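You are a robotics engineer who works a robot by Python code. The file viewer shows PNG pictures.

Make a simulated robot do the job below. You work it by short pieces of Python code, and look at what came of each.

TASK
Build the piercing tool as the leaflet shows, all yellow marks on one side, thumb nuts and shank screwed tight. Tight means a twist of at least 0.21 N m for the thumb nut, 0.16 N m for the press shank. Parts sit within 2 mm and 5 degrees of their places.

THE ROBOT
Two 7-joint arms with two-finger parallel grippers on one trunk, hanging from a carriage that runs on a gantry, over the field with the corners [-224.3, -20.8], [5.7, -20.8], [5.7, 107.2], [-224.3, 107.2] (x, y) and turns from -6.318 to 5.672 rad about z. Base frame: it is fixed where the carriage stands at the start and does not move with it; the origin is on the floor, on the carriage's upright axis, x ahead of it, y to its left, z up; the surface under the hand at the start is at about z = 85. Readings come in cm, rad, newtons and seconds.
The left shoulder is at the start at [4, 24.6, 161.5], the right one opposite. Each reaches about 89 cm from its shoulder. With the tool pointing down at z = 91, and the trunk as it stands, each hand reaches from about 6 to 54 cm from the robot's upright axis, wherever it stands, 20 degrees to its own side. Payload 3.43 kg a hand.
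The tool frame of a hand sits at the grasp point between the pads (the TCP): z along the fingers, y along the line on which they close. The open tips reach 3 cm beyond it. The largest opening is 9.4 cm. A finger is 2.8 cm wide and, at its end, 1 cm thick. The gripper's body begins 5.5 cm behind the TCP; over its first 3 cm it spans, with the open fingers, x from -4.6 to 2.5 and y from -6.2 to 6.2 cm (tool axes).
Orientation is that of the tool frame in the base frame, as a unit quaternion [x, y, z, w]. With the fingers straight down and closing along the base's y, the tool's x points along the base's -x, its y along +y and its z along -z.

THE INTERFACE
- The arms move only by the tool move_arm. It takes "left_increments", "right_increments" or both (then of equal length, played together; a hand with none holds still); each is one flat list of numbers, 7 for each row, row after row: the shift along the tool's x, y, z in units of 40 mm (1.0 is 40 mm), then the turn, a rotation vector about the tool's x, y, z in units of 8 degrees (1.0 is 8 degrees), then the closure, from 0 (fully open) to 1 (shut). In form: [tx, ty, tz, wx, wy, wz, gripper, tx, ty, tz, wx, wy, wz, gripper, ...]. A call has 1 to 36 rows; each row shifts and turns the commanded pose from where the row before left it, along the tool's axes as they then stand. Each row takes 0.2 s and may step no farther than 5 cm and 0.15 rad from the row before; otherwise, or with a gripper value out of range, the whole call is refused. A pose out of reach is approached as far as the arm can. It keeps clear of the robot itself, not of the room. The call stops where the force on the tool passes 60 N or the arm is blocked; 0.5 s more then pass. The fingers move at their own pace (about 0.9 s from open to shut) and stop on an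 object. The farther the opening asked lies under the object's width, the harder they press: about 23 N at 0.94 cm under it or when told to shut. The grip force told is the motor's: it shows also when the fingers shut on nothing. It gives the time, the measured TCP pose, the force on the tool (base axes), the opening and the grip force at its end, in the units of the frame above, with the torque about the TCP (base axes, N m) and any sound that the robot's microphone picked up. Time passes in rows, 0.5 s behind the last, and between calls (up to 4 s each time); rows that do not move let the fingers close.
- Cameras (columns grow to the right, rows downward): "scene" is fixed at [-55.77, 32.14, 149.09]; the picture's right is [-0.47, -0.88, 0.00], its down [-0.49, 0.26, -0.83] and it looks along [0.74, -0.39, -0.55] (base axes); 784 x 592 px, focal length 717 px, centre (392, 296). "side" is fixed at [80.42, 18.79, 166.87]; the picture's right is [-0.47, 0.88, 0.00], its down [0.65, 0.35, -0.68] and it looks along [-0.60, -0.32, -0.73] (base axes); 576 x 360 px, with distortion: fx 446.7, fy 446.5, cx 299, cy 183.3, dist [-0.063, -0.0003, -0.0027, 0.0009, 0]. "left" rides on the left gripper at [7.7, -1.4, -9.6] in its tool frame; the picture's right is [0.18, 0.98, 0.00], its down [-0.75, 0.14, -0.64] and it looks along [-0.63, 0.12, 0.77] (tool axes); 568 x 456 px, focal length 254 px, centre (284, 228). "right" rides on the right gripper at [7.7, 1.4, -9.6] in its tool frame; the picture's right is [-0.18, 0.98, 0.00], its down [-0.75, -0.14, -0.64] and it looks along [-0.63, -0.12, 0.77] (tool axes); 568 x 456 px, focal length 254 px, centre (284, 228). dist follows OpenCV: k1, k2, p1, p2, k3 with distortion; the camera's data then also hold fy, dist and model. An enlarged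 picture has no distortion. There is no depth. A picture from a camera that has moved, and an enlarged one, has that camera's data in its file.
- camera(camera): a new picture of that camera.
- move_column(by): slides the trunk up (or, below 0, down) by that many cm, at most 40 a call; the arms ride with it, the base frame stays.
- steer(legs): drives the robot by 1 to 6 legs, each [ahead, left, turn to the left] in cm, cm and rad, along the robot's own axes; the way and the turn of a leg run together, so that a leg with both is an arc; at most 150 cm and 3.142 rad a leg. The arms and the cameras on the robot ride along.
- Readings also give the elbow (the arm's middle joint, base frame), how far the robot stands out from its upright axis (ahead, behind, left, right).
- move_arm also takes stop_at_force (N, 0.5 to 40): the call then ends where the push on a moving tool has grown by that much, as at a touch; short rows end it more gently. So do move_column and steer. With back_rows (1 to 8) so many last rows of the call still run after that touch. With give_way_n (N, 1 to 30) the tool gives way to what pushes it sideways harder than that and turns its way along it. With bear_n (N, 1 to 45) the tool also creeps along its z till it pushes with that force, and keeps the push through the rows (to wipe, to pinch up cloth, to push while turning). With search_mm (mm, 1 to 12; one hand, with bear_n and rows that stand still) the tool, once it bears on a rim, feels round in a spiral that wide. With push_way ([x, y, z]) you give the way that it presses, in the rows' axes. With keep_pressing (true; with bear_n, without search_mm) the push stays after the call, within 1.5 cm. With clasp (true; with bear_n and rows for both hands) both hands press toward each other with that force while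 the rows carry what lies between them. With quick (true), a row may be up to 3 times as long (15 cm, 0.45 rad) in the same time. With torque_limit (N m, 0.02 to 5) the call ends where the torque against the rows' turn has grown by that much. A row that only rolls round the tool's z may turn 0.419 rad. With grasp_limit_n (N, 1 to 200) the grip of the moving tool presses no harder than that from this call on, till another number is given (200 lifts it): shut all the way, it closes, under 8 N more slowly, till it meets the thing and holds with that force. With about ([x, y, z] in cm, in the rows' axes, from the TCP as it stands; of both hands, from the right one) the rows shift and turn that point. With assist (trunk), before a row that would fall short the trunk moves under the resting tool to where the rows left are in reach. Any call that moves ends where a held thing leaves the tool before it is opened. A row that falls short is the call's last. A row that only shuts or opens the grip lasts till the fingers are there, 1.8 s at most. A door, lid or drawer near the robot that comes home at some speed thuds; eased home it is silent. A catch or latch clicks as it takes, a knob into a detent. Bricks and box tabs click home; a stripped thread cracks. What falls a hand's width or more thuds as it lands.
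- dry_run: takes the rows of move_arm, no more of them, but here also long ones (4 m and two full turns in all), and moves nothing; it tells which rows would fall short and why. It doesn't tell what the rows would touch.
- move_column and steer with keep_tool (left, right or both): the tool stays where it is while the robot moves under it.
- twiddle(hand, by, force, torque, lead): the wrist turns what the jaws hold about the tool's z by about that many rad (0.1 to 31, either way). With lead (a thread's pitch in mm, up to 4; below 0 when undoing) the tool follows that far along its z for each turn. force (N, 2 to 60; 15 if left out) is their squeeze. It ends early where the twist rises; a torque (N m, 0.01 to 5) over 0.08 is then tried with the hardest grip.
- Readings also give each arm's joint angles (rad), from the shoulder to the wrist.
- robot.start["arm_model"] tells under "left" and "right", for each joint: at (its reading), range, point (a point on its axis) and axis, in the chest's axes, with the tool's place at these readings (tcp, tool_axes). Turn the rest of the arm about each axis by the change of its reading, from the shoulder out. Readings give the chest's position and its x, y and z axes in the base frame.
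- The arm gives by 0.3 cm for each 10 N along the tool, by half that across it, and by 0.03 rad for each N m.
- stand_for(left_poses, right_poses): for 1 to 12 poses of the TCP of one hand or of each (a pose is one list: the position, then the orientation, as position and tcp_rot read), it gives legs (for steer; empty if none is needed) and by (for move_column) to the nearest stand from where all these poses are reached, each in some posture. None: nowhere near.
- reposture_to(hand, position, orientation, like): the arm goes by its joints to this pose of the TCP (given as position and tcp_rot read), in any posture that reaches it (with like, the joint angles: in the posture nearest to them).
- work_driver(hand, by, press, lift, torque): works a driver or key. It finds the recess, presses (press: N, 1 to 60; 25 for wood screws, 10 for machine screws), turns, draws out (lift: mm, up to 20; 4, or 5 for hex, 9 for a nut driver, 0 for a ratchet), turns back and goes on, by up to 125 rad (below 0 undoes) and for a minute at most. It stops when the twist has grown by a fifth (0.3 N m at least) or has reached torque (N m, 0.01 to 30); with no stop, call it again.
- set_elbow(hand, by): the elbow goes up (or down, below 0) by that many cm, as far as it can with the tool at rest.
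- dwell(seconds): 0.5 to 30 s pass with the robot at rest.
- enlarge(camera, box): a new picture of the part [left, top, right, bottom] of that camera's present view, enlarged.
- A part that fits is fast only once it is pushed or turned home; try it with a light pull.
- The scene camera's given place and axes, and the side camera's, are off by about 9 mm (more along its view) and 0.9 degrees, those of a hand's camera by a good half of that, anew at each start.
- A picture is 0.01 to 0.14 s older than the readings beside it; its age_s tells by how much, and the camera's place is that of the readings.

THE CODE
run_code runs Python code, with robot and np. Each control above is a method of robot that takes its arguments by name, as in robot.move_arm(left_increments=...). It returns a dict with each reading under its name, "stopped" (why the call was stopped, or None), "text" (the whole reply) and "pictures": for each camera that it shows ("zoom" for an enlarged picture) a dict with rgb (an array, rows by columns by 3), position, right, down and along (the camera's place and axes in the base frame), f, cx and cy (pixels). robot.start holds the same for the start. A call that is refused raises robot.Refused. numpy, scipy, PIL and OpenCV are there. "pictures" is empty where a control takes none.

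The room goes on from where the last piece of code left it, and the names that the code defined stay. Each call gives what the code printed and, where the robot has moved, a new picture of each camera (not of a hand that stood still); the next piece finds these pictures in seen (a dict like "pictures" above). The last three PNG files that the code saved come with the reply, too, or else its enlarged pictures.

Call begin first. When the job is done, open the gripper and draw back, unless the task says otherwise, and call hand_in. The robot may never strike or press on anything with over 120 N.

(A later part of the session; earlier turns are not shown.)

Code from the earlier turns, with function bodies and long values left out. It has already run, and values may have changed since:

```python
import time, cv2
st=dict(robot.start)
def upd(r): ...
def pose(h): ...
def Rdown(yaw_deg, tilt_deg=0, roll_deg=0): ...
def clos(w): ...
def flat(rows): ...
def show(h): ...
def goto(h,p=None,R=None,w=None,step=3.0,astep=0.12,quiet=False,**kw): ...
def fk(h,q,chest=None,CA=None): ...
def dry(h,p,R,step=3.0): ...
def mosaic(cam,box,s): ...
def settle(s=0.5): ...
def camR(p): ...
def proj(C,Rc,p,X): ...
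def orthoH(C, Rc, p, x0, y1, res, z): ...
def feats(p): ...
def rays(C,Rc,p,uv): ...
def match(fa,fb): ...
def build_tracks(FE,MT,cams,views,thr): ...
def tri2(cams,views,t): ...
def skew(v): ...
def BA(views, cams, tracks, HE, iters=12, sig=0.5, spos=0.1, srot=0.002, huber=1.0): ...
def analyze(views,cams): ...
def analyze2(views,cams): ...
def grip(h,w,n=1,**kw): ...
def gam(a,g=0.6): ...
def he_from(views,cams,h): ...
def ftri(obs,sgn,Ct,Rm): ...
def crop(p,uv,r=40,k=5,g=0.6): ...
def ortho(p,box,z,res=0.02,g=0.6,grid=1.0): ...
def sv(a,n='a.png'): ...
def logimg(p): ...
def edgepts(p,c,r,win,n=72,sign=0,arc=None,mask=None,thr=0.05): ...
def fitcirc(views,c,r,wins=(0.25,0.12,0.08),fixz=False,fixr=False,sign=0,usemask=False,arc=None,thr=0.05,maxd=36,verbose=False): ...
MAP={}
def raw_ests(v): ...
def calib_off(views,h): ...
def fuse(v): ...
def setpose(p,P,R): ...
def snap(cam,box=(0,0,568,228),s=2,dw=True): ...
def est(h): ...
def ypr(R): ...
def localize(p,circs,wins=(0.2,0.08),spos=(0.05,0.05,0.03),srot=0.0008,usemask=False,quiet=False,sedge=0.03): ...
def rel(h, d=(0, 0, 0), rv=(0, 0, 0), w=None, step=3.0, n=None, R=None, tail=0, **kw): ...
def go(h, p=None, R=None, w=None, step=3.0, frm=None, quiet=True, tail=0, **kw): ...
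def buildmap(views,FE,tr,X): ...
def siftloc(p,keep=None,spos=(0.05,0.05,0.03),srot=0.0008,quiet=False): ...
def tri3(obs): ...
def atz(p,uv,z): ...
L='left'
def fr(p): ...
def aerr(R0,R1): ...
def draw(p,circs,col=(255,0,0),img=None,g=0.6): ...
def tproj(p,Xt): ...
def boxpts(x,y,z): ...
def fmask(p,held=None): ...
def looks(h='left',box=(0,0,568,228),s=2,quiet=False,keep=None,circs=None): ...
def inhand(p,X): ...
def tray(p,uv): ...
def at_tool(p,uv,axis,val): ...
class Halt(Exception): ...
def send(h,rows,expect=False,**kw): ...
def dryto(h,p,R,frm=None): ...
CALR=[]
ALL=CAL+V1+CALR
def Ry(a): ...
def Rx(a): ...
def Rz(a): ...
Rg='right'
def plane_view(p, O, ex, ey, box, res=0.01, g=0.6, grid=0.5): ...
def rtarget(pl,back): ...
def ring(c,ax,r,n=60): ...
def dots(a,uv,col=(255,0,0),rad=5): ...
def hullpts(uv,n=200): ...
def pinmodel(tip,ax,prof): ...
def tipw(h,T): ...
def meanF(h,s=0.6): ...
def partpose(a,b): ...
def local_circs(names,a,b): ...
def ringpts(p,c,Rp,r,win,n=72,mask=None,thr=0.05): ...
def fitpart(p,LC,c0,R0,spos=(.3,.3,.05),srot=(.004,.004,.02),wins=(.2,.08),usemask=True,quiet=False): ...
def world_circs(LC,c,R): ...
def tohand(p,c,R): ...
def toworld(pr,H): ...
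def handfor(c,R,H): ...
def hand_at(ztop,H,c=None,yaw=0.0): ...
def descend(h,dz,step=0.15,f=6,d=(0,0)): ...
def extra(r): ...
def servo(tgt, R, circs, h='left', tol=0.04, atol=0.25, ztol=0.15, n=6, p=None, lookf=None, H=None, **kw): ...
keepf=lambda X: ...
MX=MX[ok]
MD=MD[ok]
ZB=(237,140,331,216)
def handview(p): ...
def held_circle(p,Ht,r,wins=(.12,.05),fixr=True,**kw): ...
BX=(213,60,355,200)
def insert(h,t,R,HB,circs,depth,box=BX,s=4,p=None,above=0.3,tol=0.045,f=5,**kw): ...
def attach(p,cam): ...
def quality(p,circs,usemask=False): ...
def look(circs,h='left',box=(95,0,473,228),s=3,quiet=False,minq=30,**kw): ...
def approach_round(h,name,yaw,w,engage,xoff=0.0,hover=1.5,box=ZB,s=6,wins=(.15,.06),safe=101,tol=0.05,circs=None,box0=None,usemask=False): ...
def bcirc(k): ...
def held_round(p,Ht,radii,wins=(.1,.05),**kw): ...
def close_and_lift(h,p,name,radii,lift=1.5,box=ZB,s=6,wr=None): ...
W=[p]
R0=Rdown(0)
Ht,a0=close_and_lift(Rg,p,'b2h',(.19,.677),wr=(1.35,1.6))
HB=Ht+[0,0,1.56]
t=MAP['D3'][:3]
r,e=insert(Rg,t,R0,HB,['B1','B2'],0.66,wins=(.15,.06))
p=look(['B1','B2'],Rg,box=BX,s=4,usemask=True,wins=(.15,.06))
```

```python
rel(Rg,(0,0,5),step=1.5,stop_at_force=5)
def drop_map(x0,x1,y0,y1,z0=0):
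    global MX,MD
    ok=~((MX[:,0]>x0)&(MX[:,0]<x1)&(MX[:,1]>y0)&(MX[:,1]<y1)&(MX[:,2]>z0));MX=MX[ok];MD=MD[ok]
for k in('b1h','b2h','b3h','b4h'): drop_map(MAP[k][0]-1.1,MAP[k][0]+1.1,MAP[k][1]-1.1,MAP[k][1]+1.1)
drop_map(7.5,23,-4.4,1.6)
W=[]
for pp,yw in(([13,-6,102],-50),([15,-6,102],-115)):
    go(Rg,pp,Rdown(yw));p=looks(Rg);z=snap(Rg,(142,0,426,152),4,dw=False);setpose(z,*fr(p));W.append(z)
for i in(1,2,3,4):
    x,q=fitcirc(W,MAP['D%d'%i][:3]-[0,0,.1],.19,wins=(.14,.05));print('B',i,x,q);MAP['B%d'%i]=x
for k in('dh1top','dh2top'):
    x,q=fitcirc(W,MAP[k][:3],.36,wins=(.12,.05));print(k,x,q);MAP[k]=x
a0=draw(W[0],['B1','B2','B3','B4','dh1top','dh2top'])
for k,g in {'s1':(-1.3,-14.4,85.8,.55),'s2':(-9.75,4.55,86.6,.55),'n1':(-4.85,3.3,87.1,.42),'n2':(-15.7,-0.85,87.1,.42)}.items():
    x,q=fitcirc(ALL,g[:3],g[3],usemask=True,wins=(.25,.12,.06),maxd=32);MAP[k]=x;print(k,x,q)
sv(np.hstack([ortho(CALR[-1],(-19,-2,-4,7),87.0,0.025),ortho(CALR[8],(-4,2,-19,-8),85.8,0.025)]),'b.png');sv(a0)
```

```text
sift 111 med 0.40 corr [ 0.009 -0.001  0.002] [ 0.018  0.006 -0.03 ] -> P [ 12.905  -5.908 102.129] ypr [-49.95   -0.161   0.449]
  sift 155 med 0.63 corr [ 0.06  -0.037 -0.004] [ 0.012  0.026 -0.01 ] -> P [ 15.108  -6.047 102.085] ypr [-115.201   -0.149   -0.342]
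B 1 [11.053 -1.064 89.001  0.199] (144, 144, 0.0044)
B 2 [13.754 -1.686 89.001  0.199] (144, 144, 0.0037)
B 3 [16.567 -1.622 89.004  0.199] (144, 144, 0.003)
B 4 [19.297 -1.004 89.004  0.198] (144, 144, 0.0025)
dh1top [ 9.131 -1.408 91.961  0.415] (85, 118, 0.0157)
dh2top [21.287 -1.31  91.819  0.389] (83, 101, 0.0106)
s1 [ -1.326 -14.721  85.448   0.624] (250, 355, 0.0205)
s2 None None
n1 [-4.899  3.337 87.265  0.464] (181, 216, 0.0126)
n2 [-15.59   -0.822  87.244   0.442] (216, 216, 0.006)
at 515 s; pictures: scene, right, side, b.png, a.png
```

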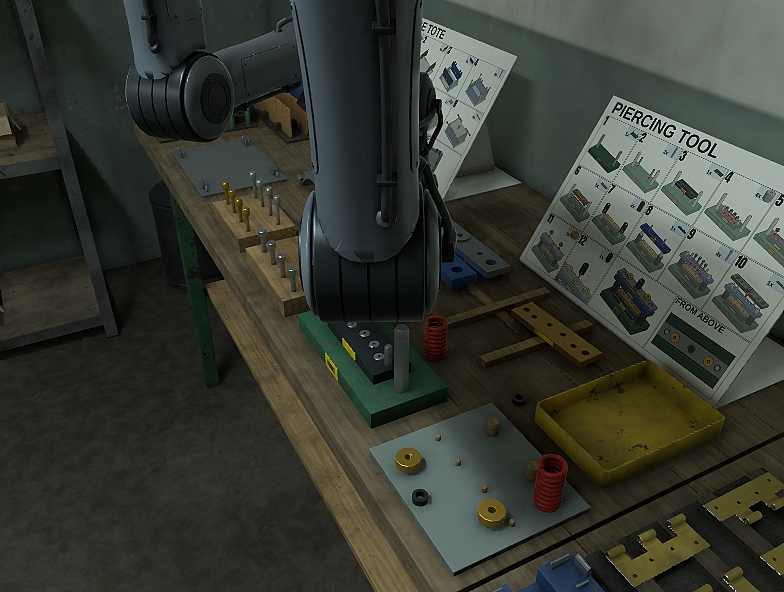

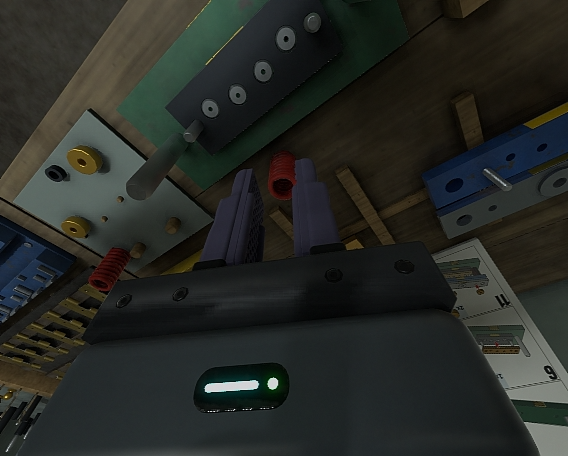

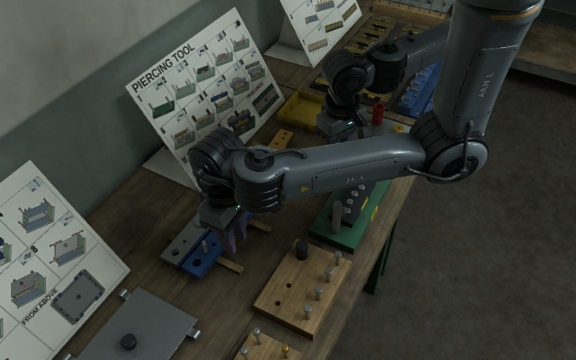

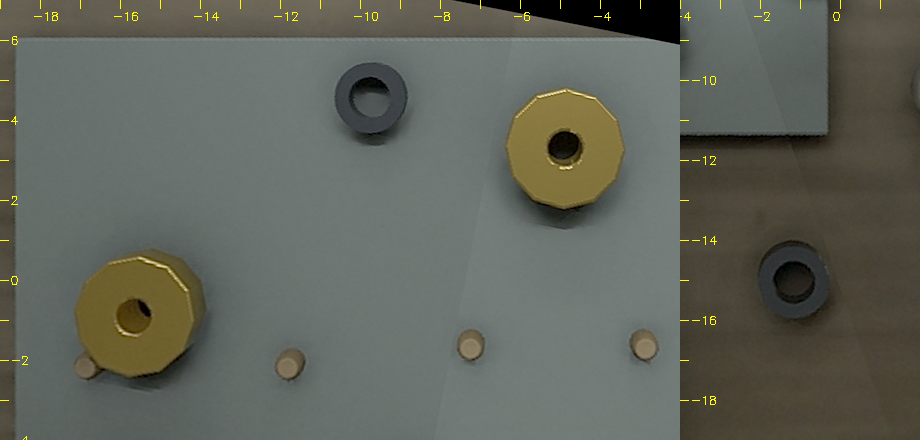

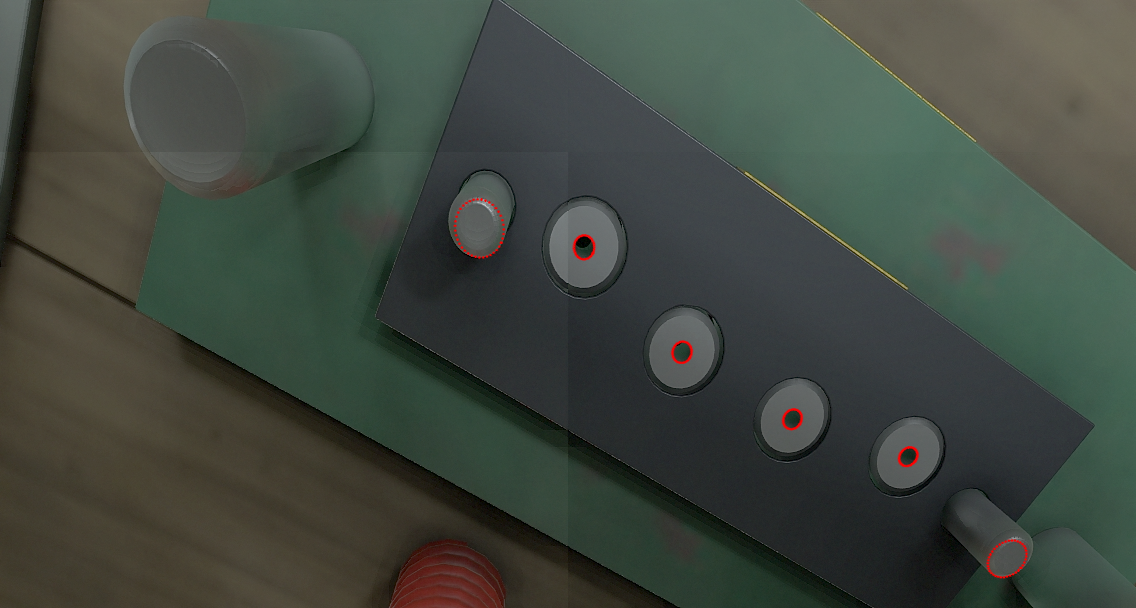

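```python
go(Rg,[8,-10,102],Rdown(-90));go(Rg,[-8,-2,101],Rdown(-90))
W=[]
go(Rg,[-10,2,95],Rdown(-90),w=3.0);W.append(snap(Rg,(142,40,426,192),4))
go(Rg,[-9.75,4.55,94],Rdown(0));W.append(snap(Rg,(213,100,355,214),4))
x,q=fitcirc(W,(-9.75,4.55,86.55),.55,wins=(.2,.1,.05));print(x,q)
x2,q=fitcirc(W,x[:3],.9,wins=(.1,.05));print(x2,q)
sv(np.hstack([ortho(w,(-12,-7.5,2.5,6.5),86.55,0.01,grid=.5) for w in W]))
```

```text
[-9.919  4.575 86.594  0.535] (105, 120, 0.0061)
[-9.9    4.547 86.552  0.898] (119, 129, 0.009)
at 523 s; pictures: scene, right, side, a.png
```

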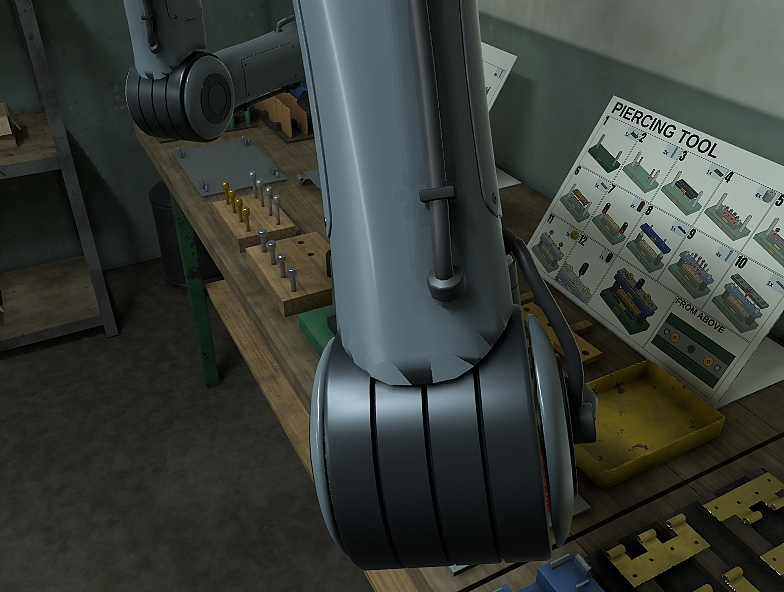

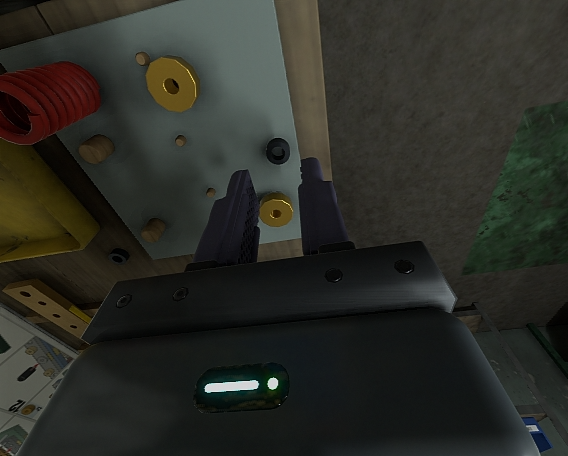

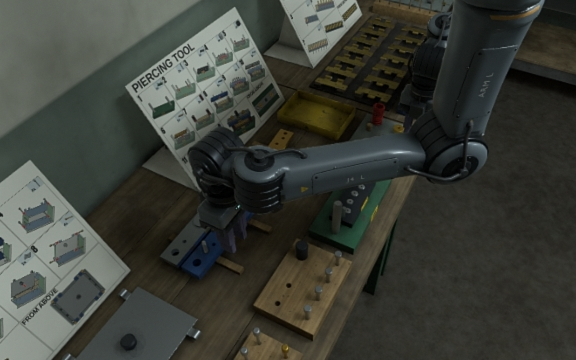

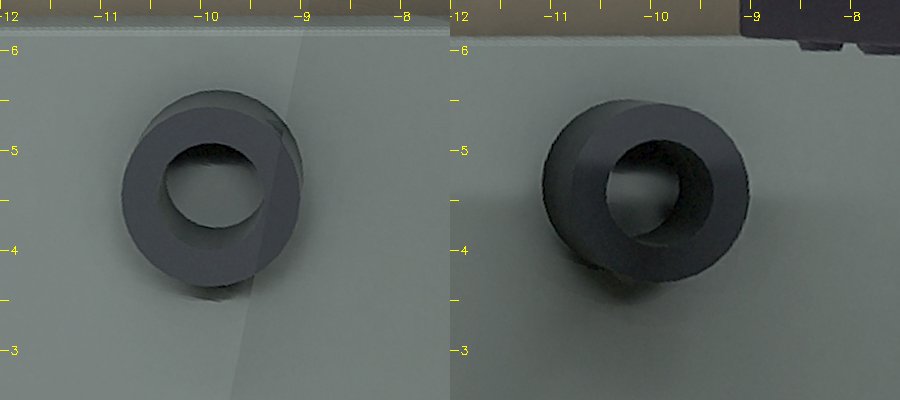

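```python
MAP['s2']=np.array([-9.905,4.56,86.57,.535])
def scirc(k): return [k,np.r_[MAP[k][:3],.898]]
p=approach_round(Rg,'s2',0,3.0,0.6,circs=scirc('s2'),wins=(.15,.06),safe=None)
Ht,a0=close_and_lift(Rg,p,'s2',(.535,.898),wr=(1.55,1.85));HB=Ht+[0,0,0.8]
go(Rg,[-9.9,2,99],R0);go(Rg,[-4,-10,100],R0);go(Rg,[15,-10,100],R0);go(Rg,[18,-1.4,99],R0,stop_at_force=4)
MAP['dh2top']=np.array([21.28,-1.33,91.94,.355])
t=MAP['dh2top'][:3]
go(Rg,t+[0,0,2.5]-R0.apply(HB),R0,stop_at_force=4,step=1)
BX2=(200,60,342,212)
p=look(['B2','B3','B4'],Rg,box=BX2,s=4,usemask=True,wins=(.15,.06))
z=snap(Rg,ZB,6,dw=False);setpose(z,*fr(p))
print(fitcirc([z],t,.355,fixz=True,wins=(.12,.05)))
sv(np.hstack([a0,draw(z,['dh2top'])]))
```

```text
servo err [0.085 0.021 0.045] [ 0.143 -0.149 -0.102]
   servo err [-0.065 -0.054 -0.029] [ 0.221 -0.094 -0.034]
   servo err [-0.009 -0.041  0.044] [ 0.141 -0.104 -0.112]
  in hand [ 0.011 -0.043  2.357]
right t 529.9 p [-9.88  4.67 88.81] ypr [ 0.114  0.115 -0.229] F [-0.5, 0.7, 0.2] T [0.03, 0.03, 0.02] w 1.67 gf 23.0 stop None
  part 2 circ inl 77/80 corr [ 0.01  -0.021 -0.   ] [0. 0. 0.]
  held [ 0.001 -0.021  2.357] was [ 0.011 -0.043  2.357] w 1.67
   >> right hand out of reach, approached as far as the arm can: row 3 (row 3: the arm would meet the robot's body; short by 0.4 cm and 0.0 rad)
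right t 541.0 p [20.17 -1.36 98.04] ypr [-0.    -0.115  0.115] F [0.6, 0.3, 0.2] T [0.01, 0.0, -0.03] w 1.67 gf 22.9 stop None
Traceback (most recent call last):
  File "code64", line 9, in <module>
    go(Rg,t+[0,0,2.5]-R0.apply(HB),R0,stop_at_force=4,step=1)
    ~~^^^^^^^^^^^^^^^^^^^^^^^^^^^^^^^^^^^^^^^^^^^^^^^^^^^^^^^
  File "code22", line 12, in go
    r=send(h,rows[:36],**kw); rows=rows[36:]
  File "code29", line 6, in send
    show(h); raise Halt(str(r['stopped']))
             ^^^^^^^^^^^^^^^^^^^^^^^^^^^^^
Halt: None
at 541 s; pictures: scene, right, side, 1089_zoom.png, 1092_zoom.png, 1096_zoom.png
```

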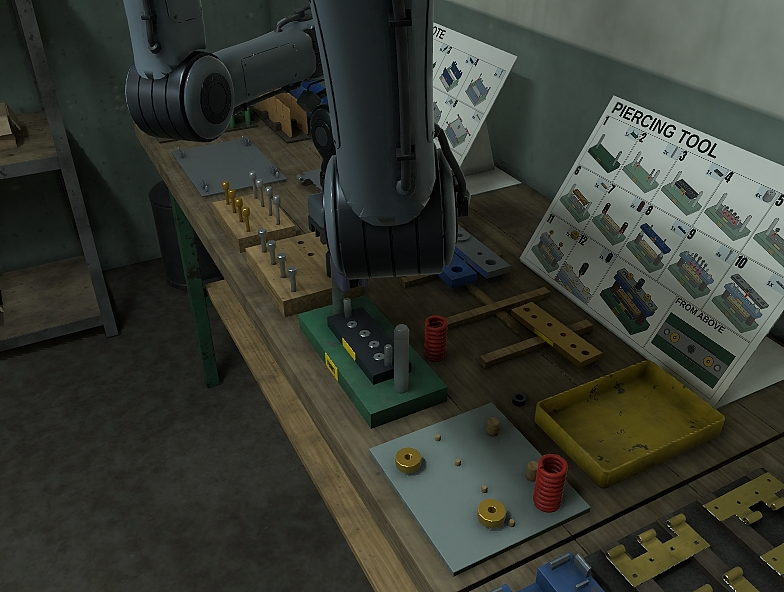

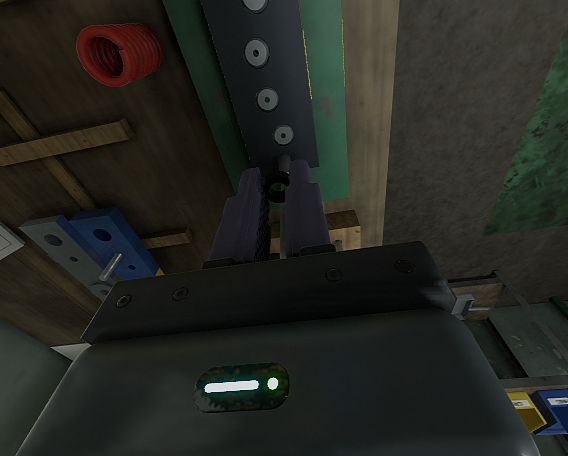

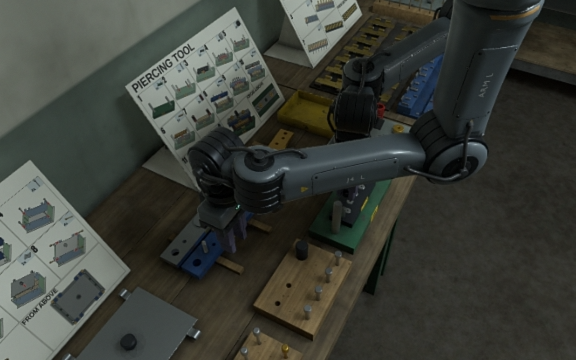

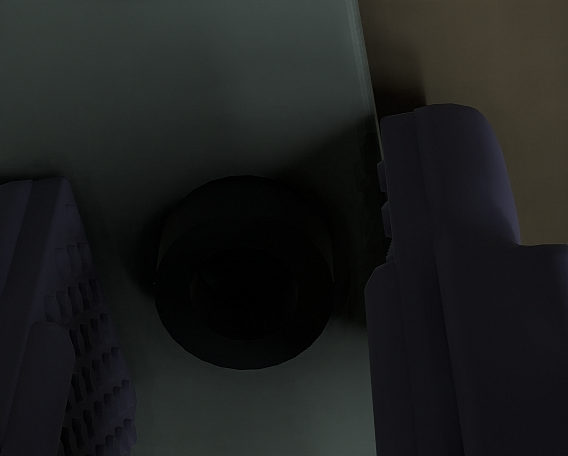

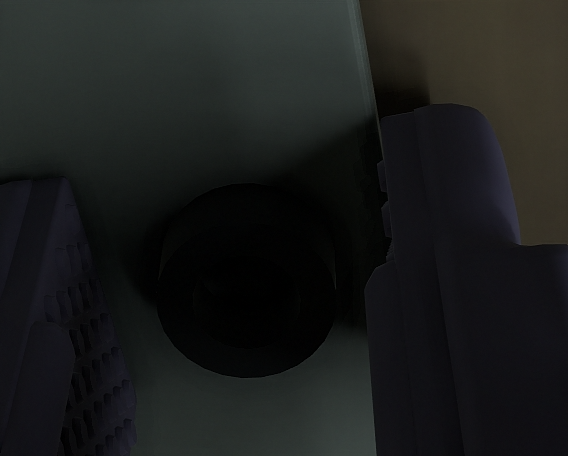

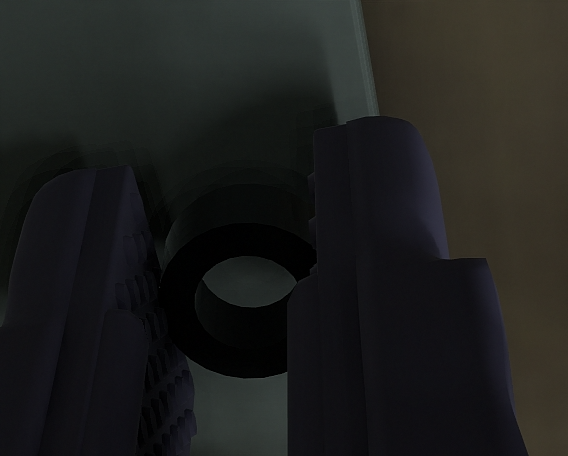

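```python
print(st['right_joint angles'],st['right_elbow'])
for z_ in(97.6,95.4,92.3): print(z_,dryto(Rg,[21.4,-1.33,z_],R0))
print(robot.stand_for(right_poses=[[21.4,-1.33,z_,0,1,0,0] for z_ in(97.6,92.3)])['text'])
sv(a0[200:])
```

```text
[0.15, -0.147, -1.101, 1.295, -0.737, -1.466, 0.267] [-12.29, 9.43, 123.23]
97.6 right hand would fall short: row 1 (row 1: the arm would meet the robot's body; short by 1.4 cm and 0.0 rad; the last pose is in reach with the trunk moved by -5.0 cm; with assist the robot looks for a place from which the rows are in reach)
95.4 right hand would fall short: row 2 (row 2: the arm would meet the robot's body; short by 1.5 cm and 0.0 rad; the last pose is in reach with the trunk moved by -5.0 cm; with assist the robot looks for a place from which the rows are in reach)
92.3 right hand would fall short: row 1, 2 (row 1: the arm would meet the robot's body; short by 0.9 cm and 0.0 rad; the last pose is in reach with the trunk moved by -10.0 cm; with assist the robot looks for a place from which the rows are in reach)
legs: []
by: -10.0
at 541 s; pictures: scene, side, a.png
```

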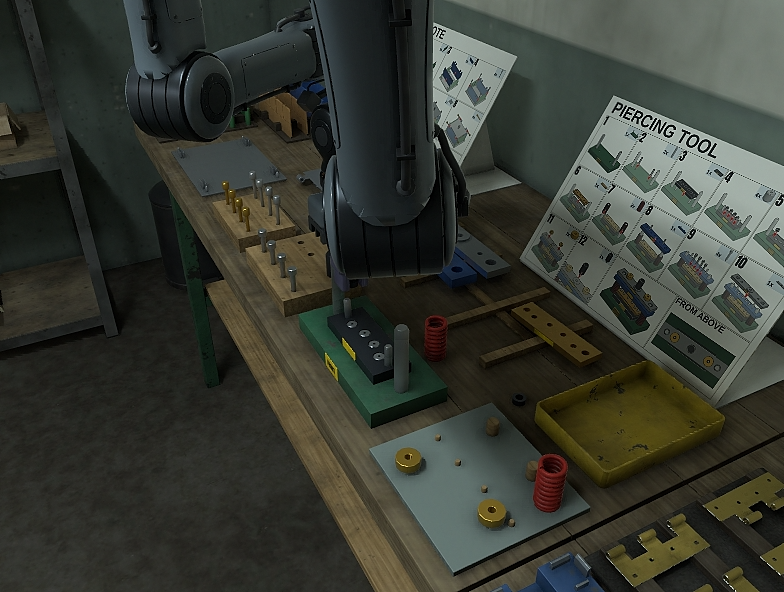

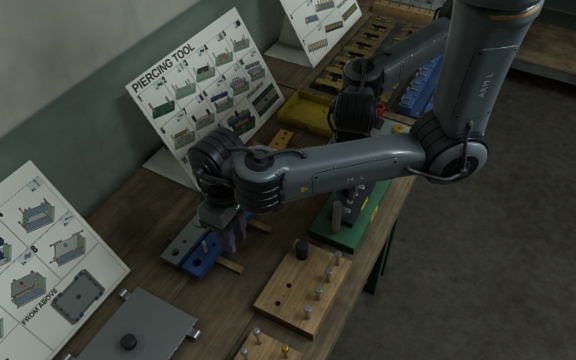

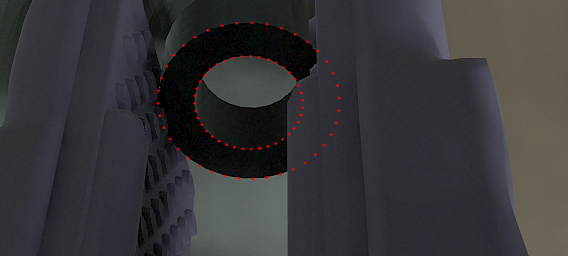

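```python
rel(Rg,(-2,0,1),step=1)
r=upd(robot.set_elbow(hand=Rg,by=4));extra(r);print(st['right_joint angles'],st['right_elbow'])
for z_ in(97.6,95.4,92.3): print(z_,dryto(Rg,[21.4,-1.33,z_],R0))
sv(a0[200:210])
```

```text
>> right hand out of reach, approached as far as the arm can: row 1
[0.171, -0.127, -1.059, 1.328, -1.059, -1.47, 0.545] [-13.0, 8.62, 123.37]
97.6 right hand would fall short: row 2 (row 2: the arm would meet the robot's body; short by 0.8 cm and 0.0 rad; the last pose is in reach with the trunk moved by -5.0 cm; with assist the robot looks for a place from which the rows are in reach)
95.4 right hand would fall short: row 2 (row 2: the arm would meet the robot's body; short by 1.2 cm and 0.0 rad; the last pose is in reach with the trunk moved by -5.0 cm; with assist the robot looks for a place from which the rows are in reach)
92.3 right hand would fall short: row 3 (row 3: the arm would meet the robot's body; short by 2.6 cm and 0.0 rad; the last pose is in reach with the trunk moved by -10.0 cm; with assist the robot looks for a place from which the rows are in reach)
at 543 s; pictures: scene, right, side, a.png
```

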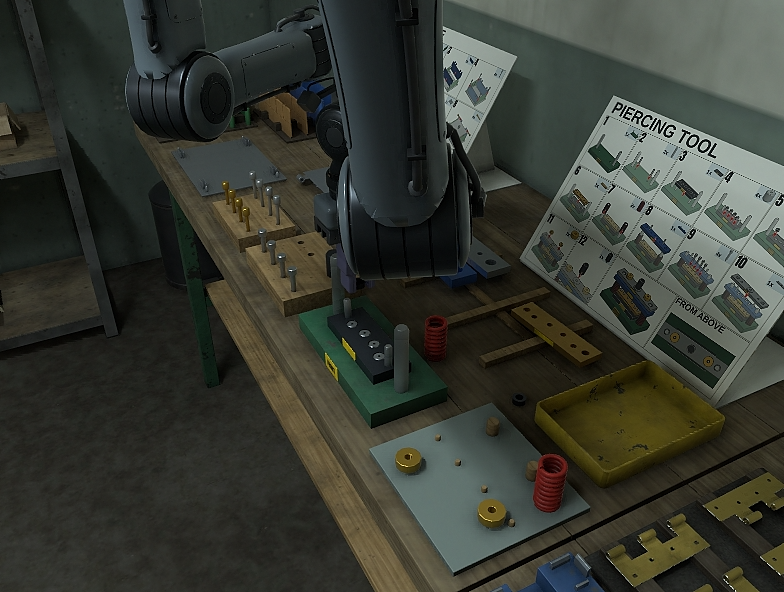

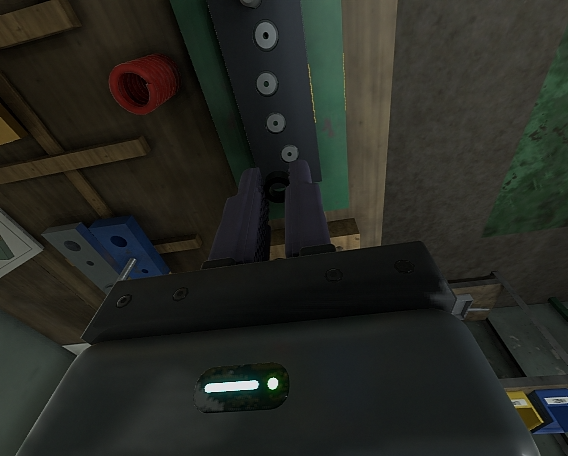

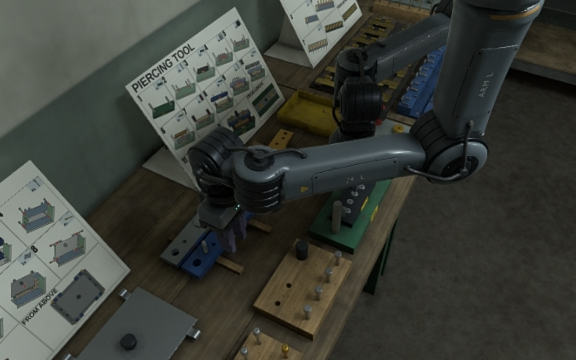

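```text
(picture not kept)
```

```python
R25=Rdown(-25)
MAP['dh1top']=np.array([9.10,-1.39,91.94,.355]);t=MAP['dh1top'][:3]
go(Rg,[12,-1.4,99],R25,stop_at_force=4)
go(Rg,t+[0,0,3.0]-R25.apply(HB),R25,stop_at_force=4,step=1)
z=snap(Rg,(237,120,331,196),6)
print(fitcirc([z],t,.355,fixz=True,wins=(.15,.08,.04)))
sv(draw(z,['dh1top']))
```

```text
(array([ 9.083, -1.42 , 91.94 ,  0.396]), (48, 56, 0.0075))
at 548 s; pictures: scene, right, side, a.png
```

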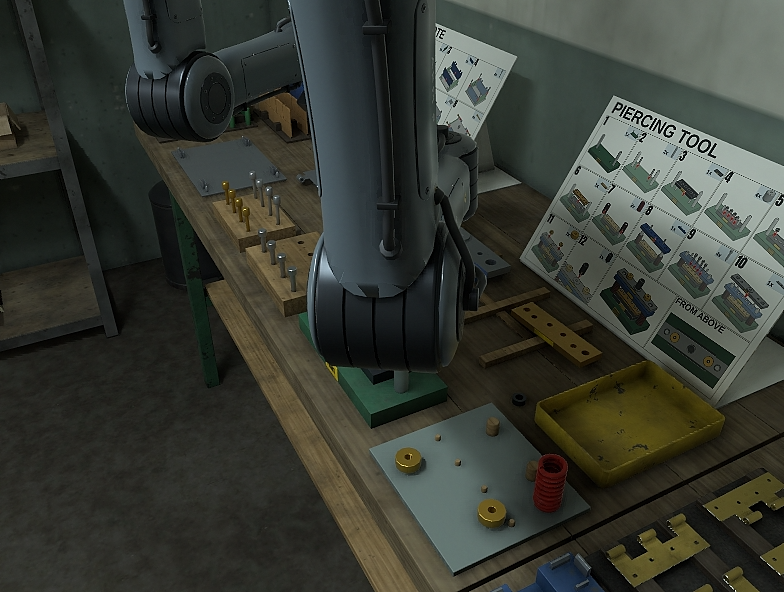

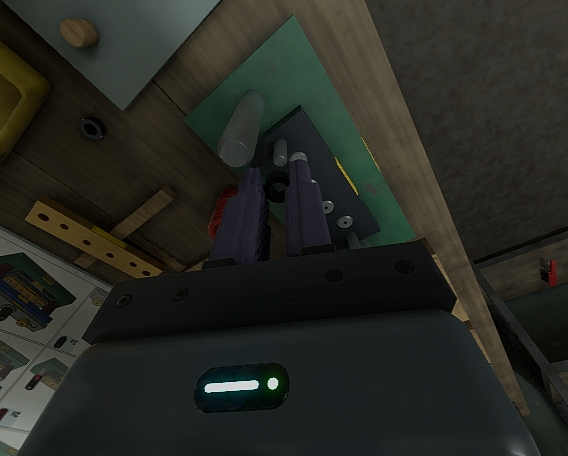

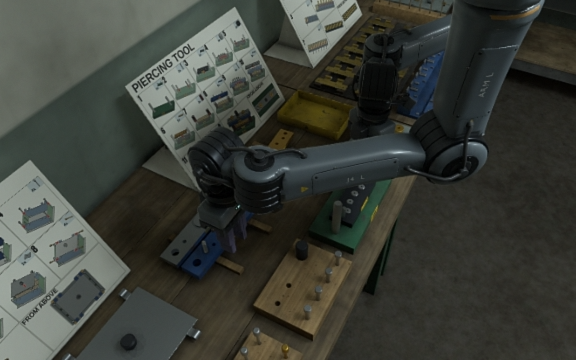

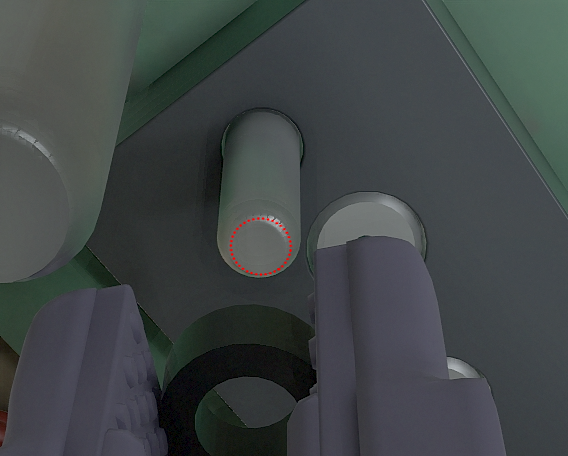

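```python
MAP['dh1top'][3]=.396
p=servo(t+[0,0,1.9],R25,['dh1top'],Rg,tol=0.05,atol=0.45,ztol=0.2,H=HB,box=(237,120,331,196),s=6,wins=(.1,.05),usemask=True,minq=20)
a0=draw(p,['dh1top']);z0=(p['P']+p['Rt'].apply(HB))[2]-t[2]
rel(Rg,(0,0,-(z0-0.4)),step=0.3,stop_at_force=4)
r,P,Rt=descend(Rg,1.2,0.1,f=4);print(P+Rt.apply(HB)-t)
if not r['stopped']:
    r,P,Rt=descend(Rg,1.7,0.15,f=4);print(P+Rt.apply(HB)-t)
z=snap(Rg,(237,140,331,216),6);sv(np.hstack([a0,gam(z['rgb'])]))
```

```text
servo err [ 0.014  0.074 -1.187] [0.153 0.048 0.427]
   servo err [ 0.004 -0.018  0.024] [0.168 0.096 0.358]
  down: stop False P [ 9.13  -1.414 94.282] ypr [-25.375  -0.09   -0.121] F [-0.2  0.   0.1] T [-0.01, -0.02, -0.01]
[ 0.022 -0.051 -0.815]
  down: stop False P [ 9.042 -1.45  92.52 ] ypr [-25.405  -0.068  -0.145] F [ 0.2  0.9 -0.1] T [-0.03, 0.02, 0.03]
[-0.067 -0.088 -2.576]
at 558 s; pictures: scene, right, side, a.png
```

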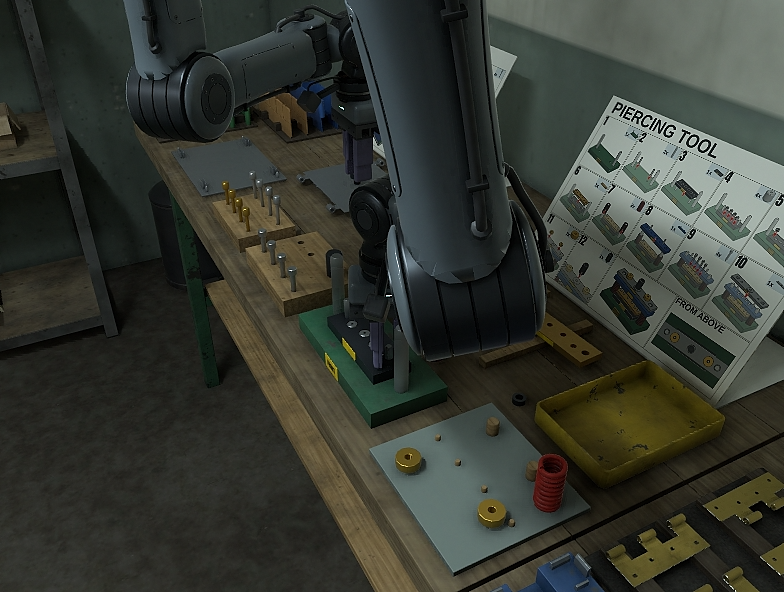

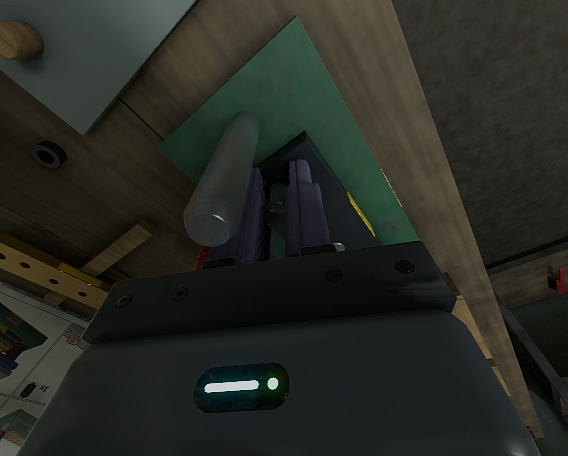

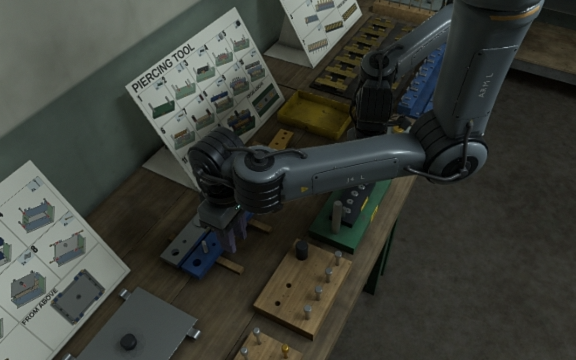

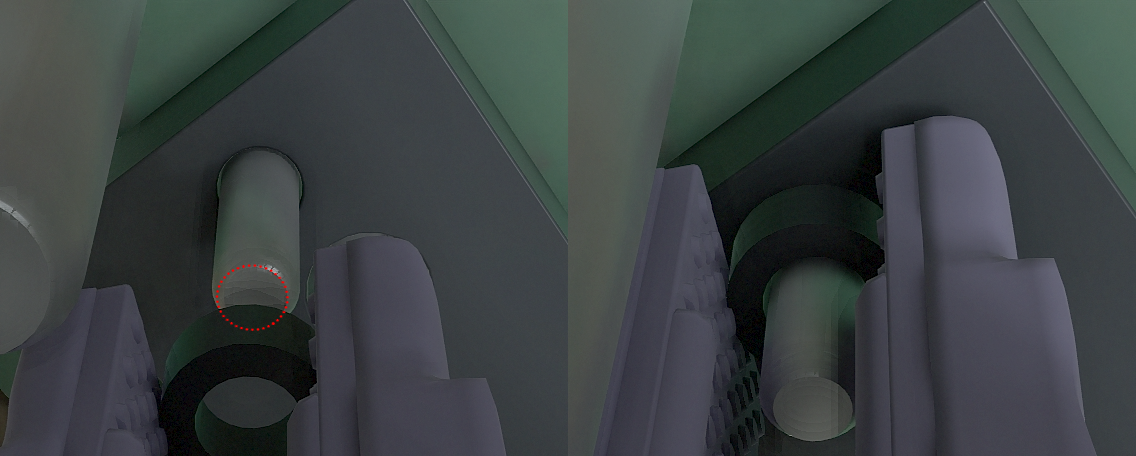

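```python
r,P,Rt=descend(Rg,0.25,0.1,f=3);print(P+Rt.apply(HB))
grip(Rg,2.5,2);rel(Rg,(0,0,3.5),step=0.7,stop_at_force=4)
z=snap(Rg,(237,120,331,196),6);a0=gam(z['rgb'])
rel(Rg,(0,0,6),step=1.5,stop_at_force=5)
go(Rg,[4,-10,102],Rdown(-60));go(Rg,[-32,-12,101],Rdown(-90))
R155=Rdown(-155)
go(L,[20,-14,102],Rdown(-120),w=3.0);go(L,[0,-16,97],Rdown(-100));W=[looks()]
z=snap(L,(213,100,355,214),4,dw=False);setpose(z,*fr(W[0]));W=[z]
go(L,[-1.15,-15.05,93],R155);p=looks();z=snap(L,(213,100,355,214),4,dw=False);setpose(z,*fr(p));W.append(z)
x,q=fitcirc(W,(-1.15,-15.05,85.8),.898,wins=(.25,.1,.05),fixz=True,fixr=True);print(x,q)
x2,q=fitcirc(W,x[:3],.535,wins=(.1,.05));print(x2,q)
sv(np.hstack([a0]+[cv2.resize(ortho(w,(-3,1,-17,-13),85.8,0.01,grid=.5,g=.5),(456,456)) for w in W]))
```

```text
down: stop False P [ 9.098 -1.359 92.379] ypr [-25.386  -0.125  -0.09 ] F [0.3 0.  0.5] T [0.0, -0.01, 0.02]
[ 9.093 -1.386 89.223]
  sift 102 med 0.35 corr [-0.012 -0.     0.007] [0.013 0.021 0.047] -> P [  0.122 -15.778  97.072] ypr [-100.086   -0.169   -0.105]
  sift 33 med 0.74 corr [-0.084  0.039  0.059] [-0.023 -0.009  0.047] -> P [ -1.199 -15.042  92.993] ypr [-154.644    0.119   -0.037]
[ -1.142 -15.05   85.8     0.898] (139, 140, 0.009)
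[ -1.158 -15.073  85.722   0.537] (144, 144, 0.0023)
at 578 s; pictures: scene, right, left, side, a.png
```

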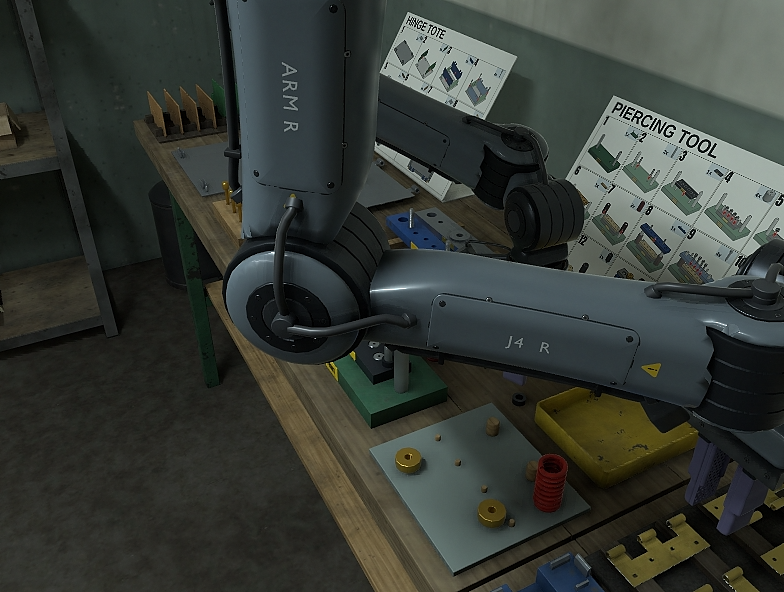

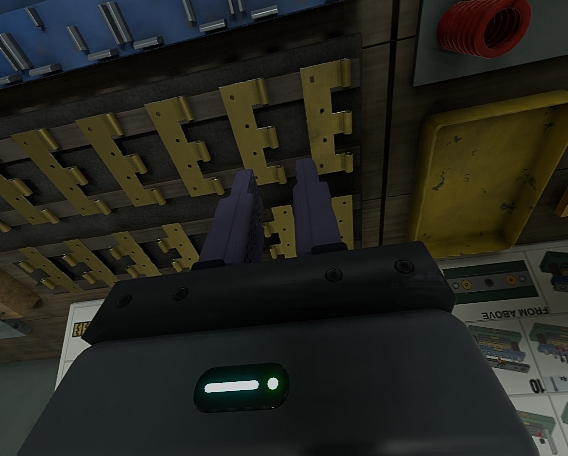

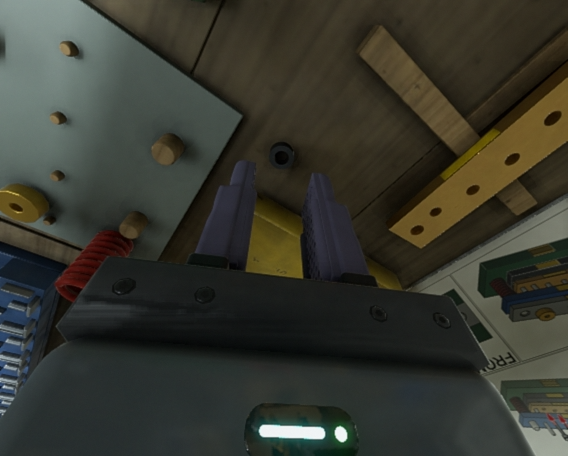

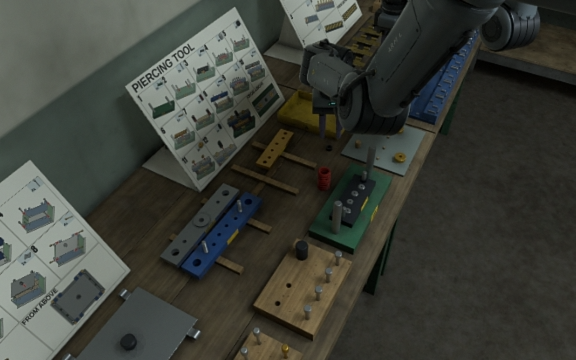

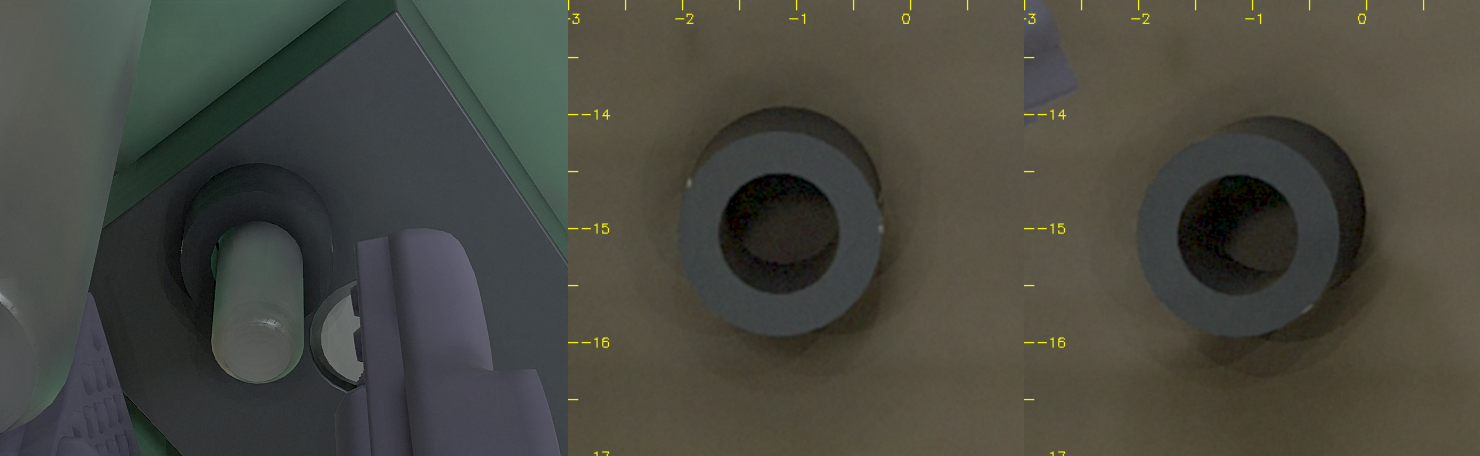

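```python
MAP['s1']=np.array([-1.145,-15.055,85.78,.535])
p=approach_round(L,'s1',-155,3.0,0.58,circs=scirc('s1'),wins=(.15,.06),safe=None)
Ht,a0=close_and_lift(L,p,'s1',(.535,.898),wr=(1.55,1.85));HB=Ht+[0,0,0.8]
go(L,[0,-15,99],R155);go(L,[16,-10,100],R155);go(L,[18,-1.4,99],R155,stop_at_force=4)
t=MAP['dh2top'][:3]
go(L,t+[0,0,3.0]-R155.apply(HB),R155,stop_at_force=4,step=1)
z=snap(L,(237,120,331,196),6)
print(fitcirc([z],t,.37,fixz=True,wins=(.15,.08,.04)))
sv(np.hstack([a0,draw(z,['dh2top'])]))
```

```text
servo err [ 0.028 -0.055 -0.004] [-0.168  0.085  0.208]
   servo err [-0.069  0.054 -0.016] [-0.155  0.034  0.177]
   servo err [0.021 0.013 0.079] [-0.092  0.028  0.164]
   servo err [ 0.011  0.006 -0.014] [-0.113  0.072  0.214]
  in hand [ 0.013 -0.002  2.434]
left t 584.9 p [ -1.11 -15.    88.34] ypr [-155.179    0.136   -0.087] F [0.0, -0.1, 0.1] T [-0.04, 0.01, -0.02] w 1.64 gf 22.8 stop None
  part 2 circ inl 84/85 corr [ 0.003 -0.01  -0.   ] [-0.  0. -0.]
  held [ 0.01  -0.01   2.434] was [ 0.013 -0.002  2.434] w 1.64
(array([21.339, -1.275, 91.94 ,  0.4  ]), (53, 59, 0.0085))
at 596 s; pictures: scene, left, side, a.png
```

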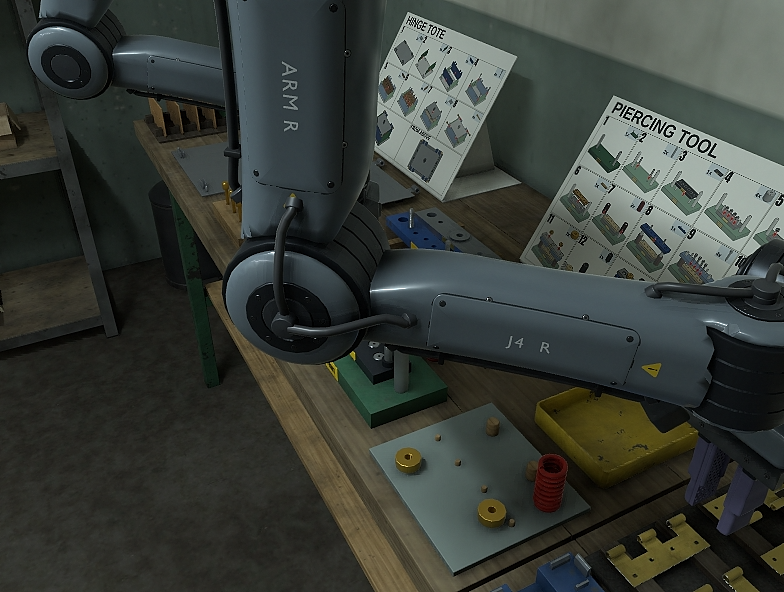

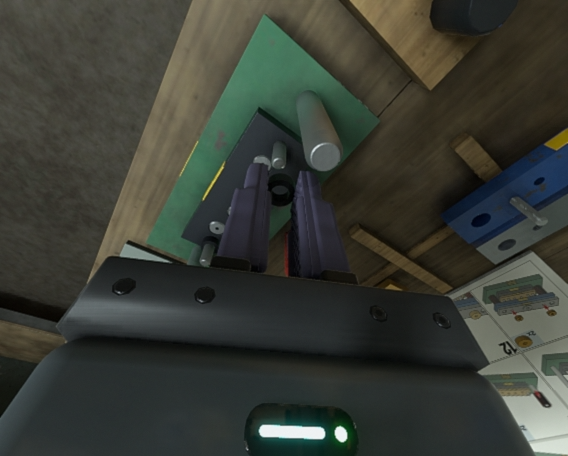

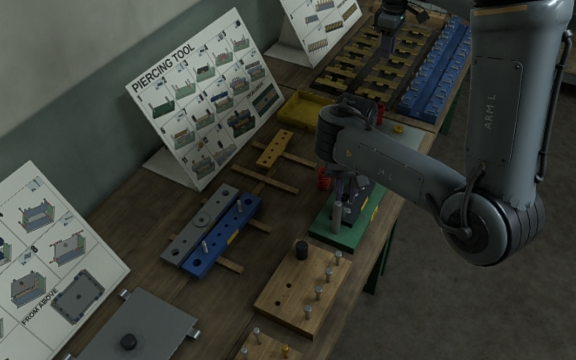

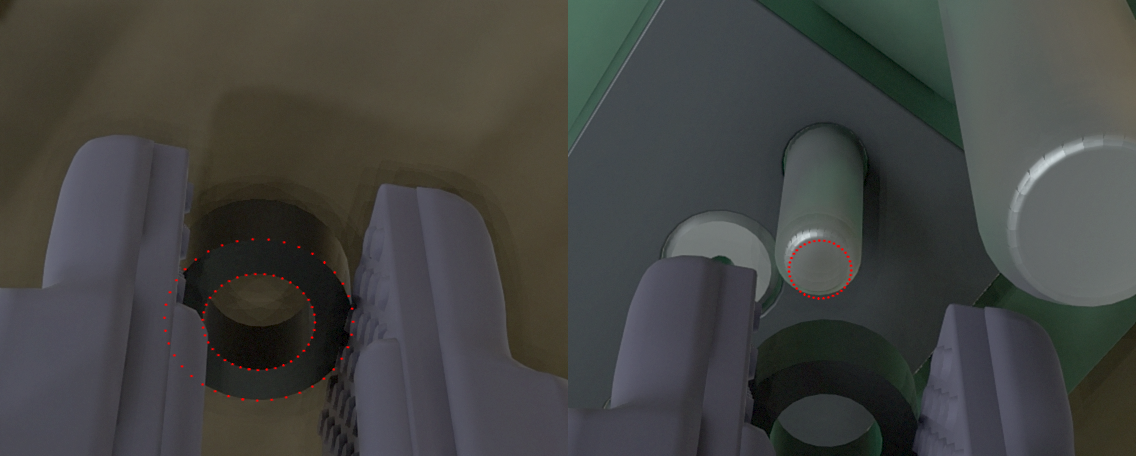

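```python
MAP['dh2top'][3]=.398
p=servo(t+[0,0,2.4],R155,['dh2top'],L,tol=0.05,atol=0.45,ztol=0.25,H=HB,box=(237,120,331,196),s=6,wins=(.12,.05),usemask=True,minq=20)
a0=draw(p,['dh2top']);z0=(p['P']+p['Rt'].apply(HB))[2]-t[2]
rel(L,(0,0,-(z0-0.4)),step=0.3,stop_at_force=4)
r,P,Rt=descend(L,1.2,0.1,f=4);print(P+Rt.apply(HB)-t)
if not r['stopped']:
    r,P,Rt=descend(L,(P+Rt.apply(HB))[2]-89.15,0.15,f=4);print(P+Rt.apply(HB))
    if (P+Rt.apply(HB))[2]<89.5:
        grip(L,2.5,2);rel(L,(0,0,3.5),step=0.7,stop_at_force=4)
z=snap(L,(237,120,331,196),6);sv(np.hstack([a0,gam(z['rgb'])]))
```

```text
servo err [ 0.012  0.114 -0.512] [ 0.301  0.258 -0.211]
   servo err [-0.008 -0.074 -0.033] [ 0.285  0.175 -0.191]
   servo err [ 0.022  0.007 -0.062] [ 0.264  0.229 -0.189]
  down: stop False P [21.273 -1.295 94.375] ypr [-154.84     0.11     0.325] F [ 0.4  1.  -0.8] T [0.01, -0.01, -0.04]
[ 0.011  0.035 -0.8  ]
  down: stop False P [21.262 -1.223 92.355] ypr [-154.807    0.136    0.354] F [-0.8 -0.6  0.3] T [0.01, 0.03, -0.01]
[21.283 -1.224 89.12 ]
at 611 s; pictures: scene, left, side, a.png
```

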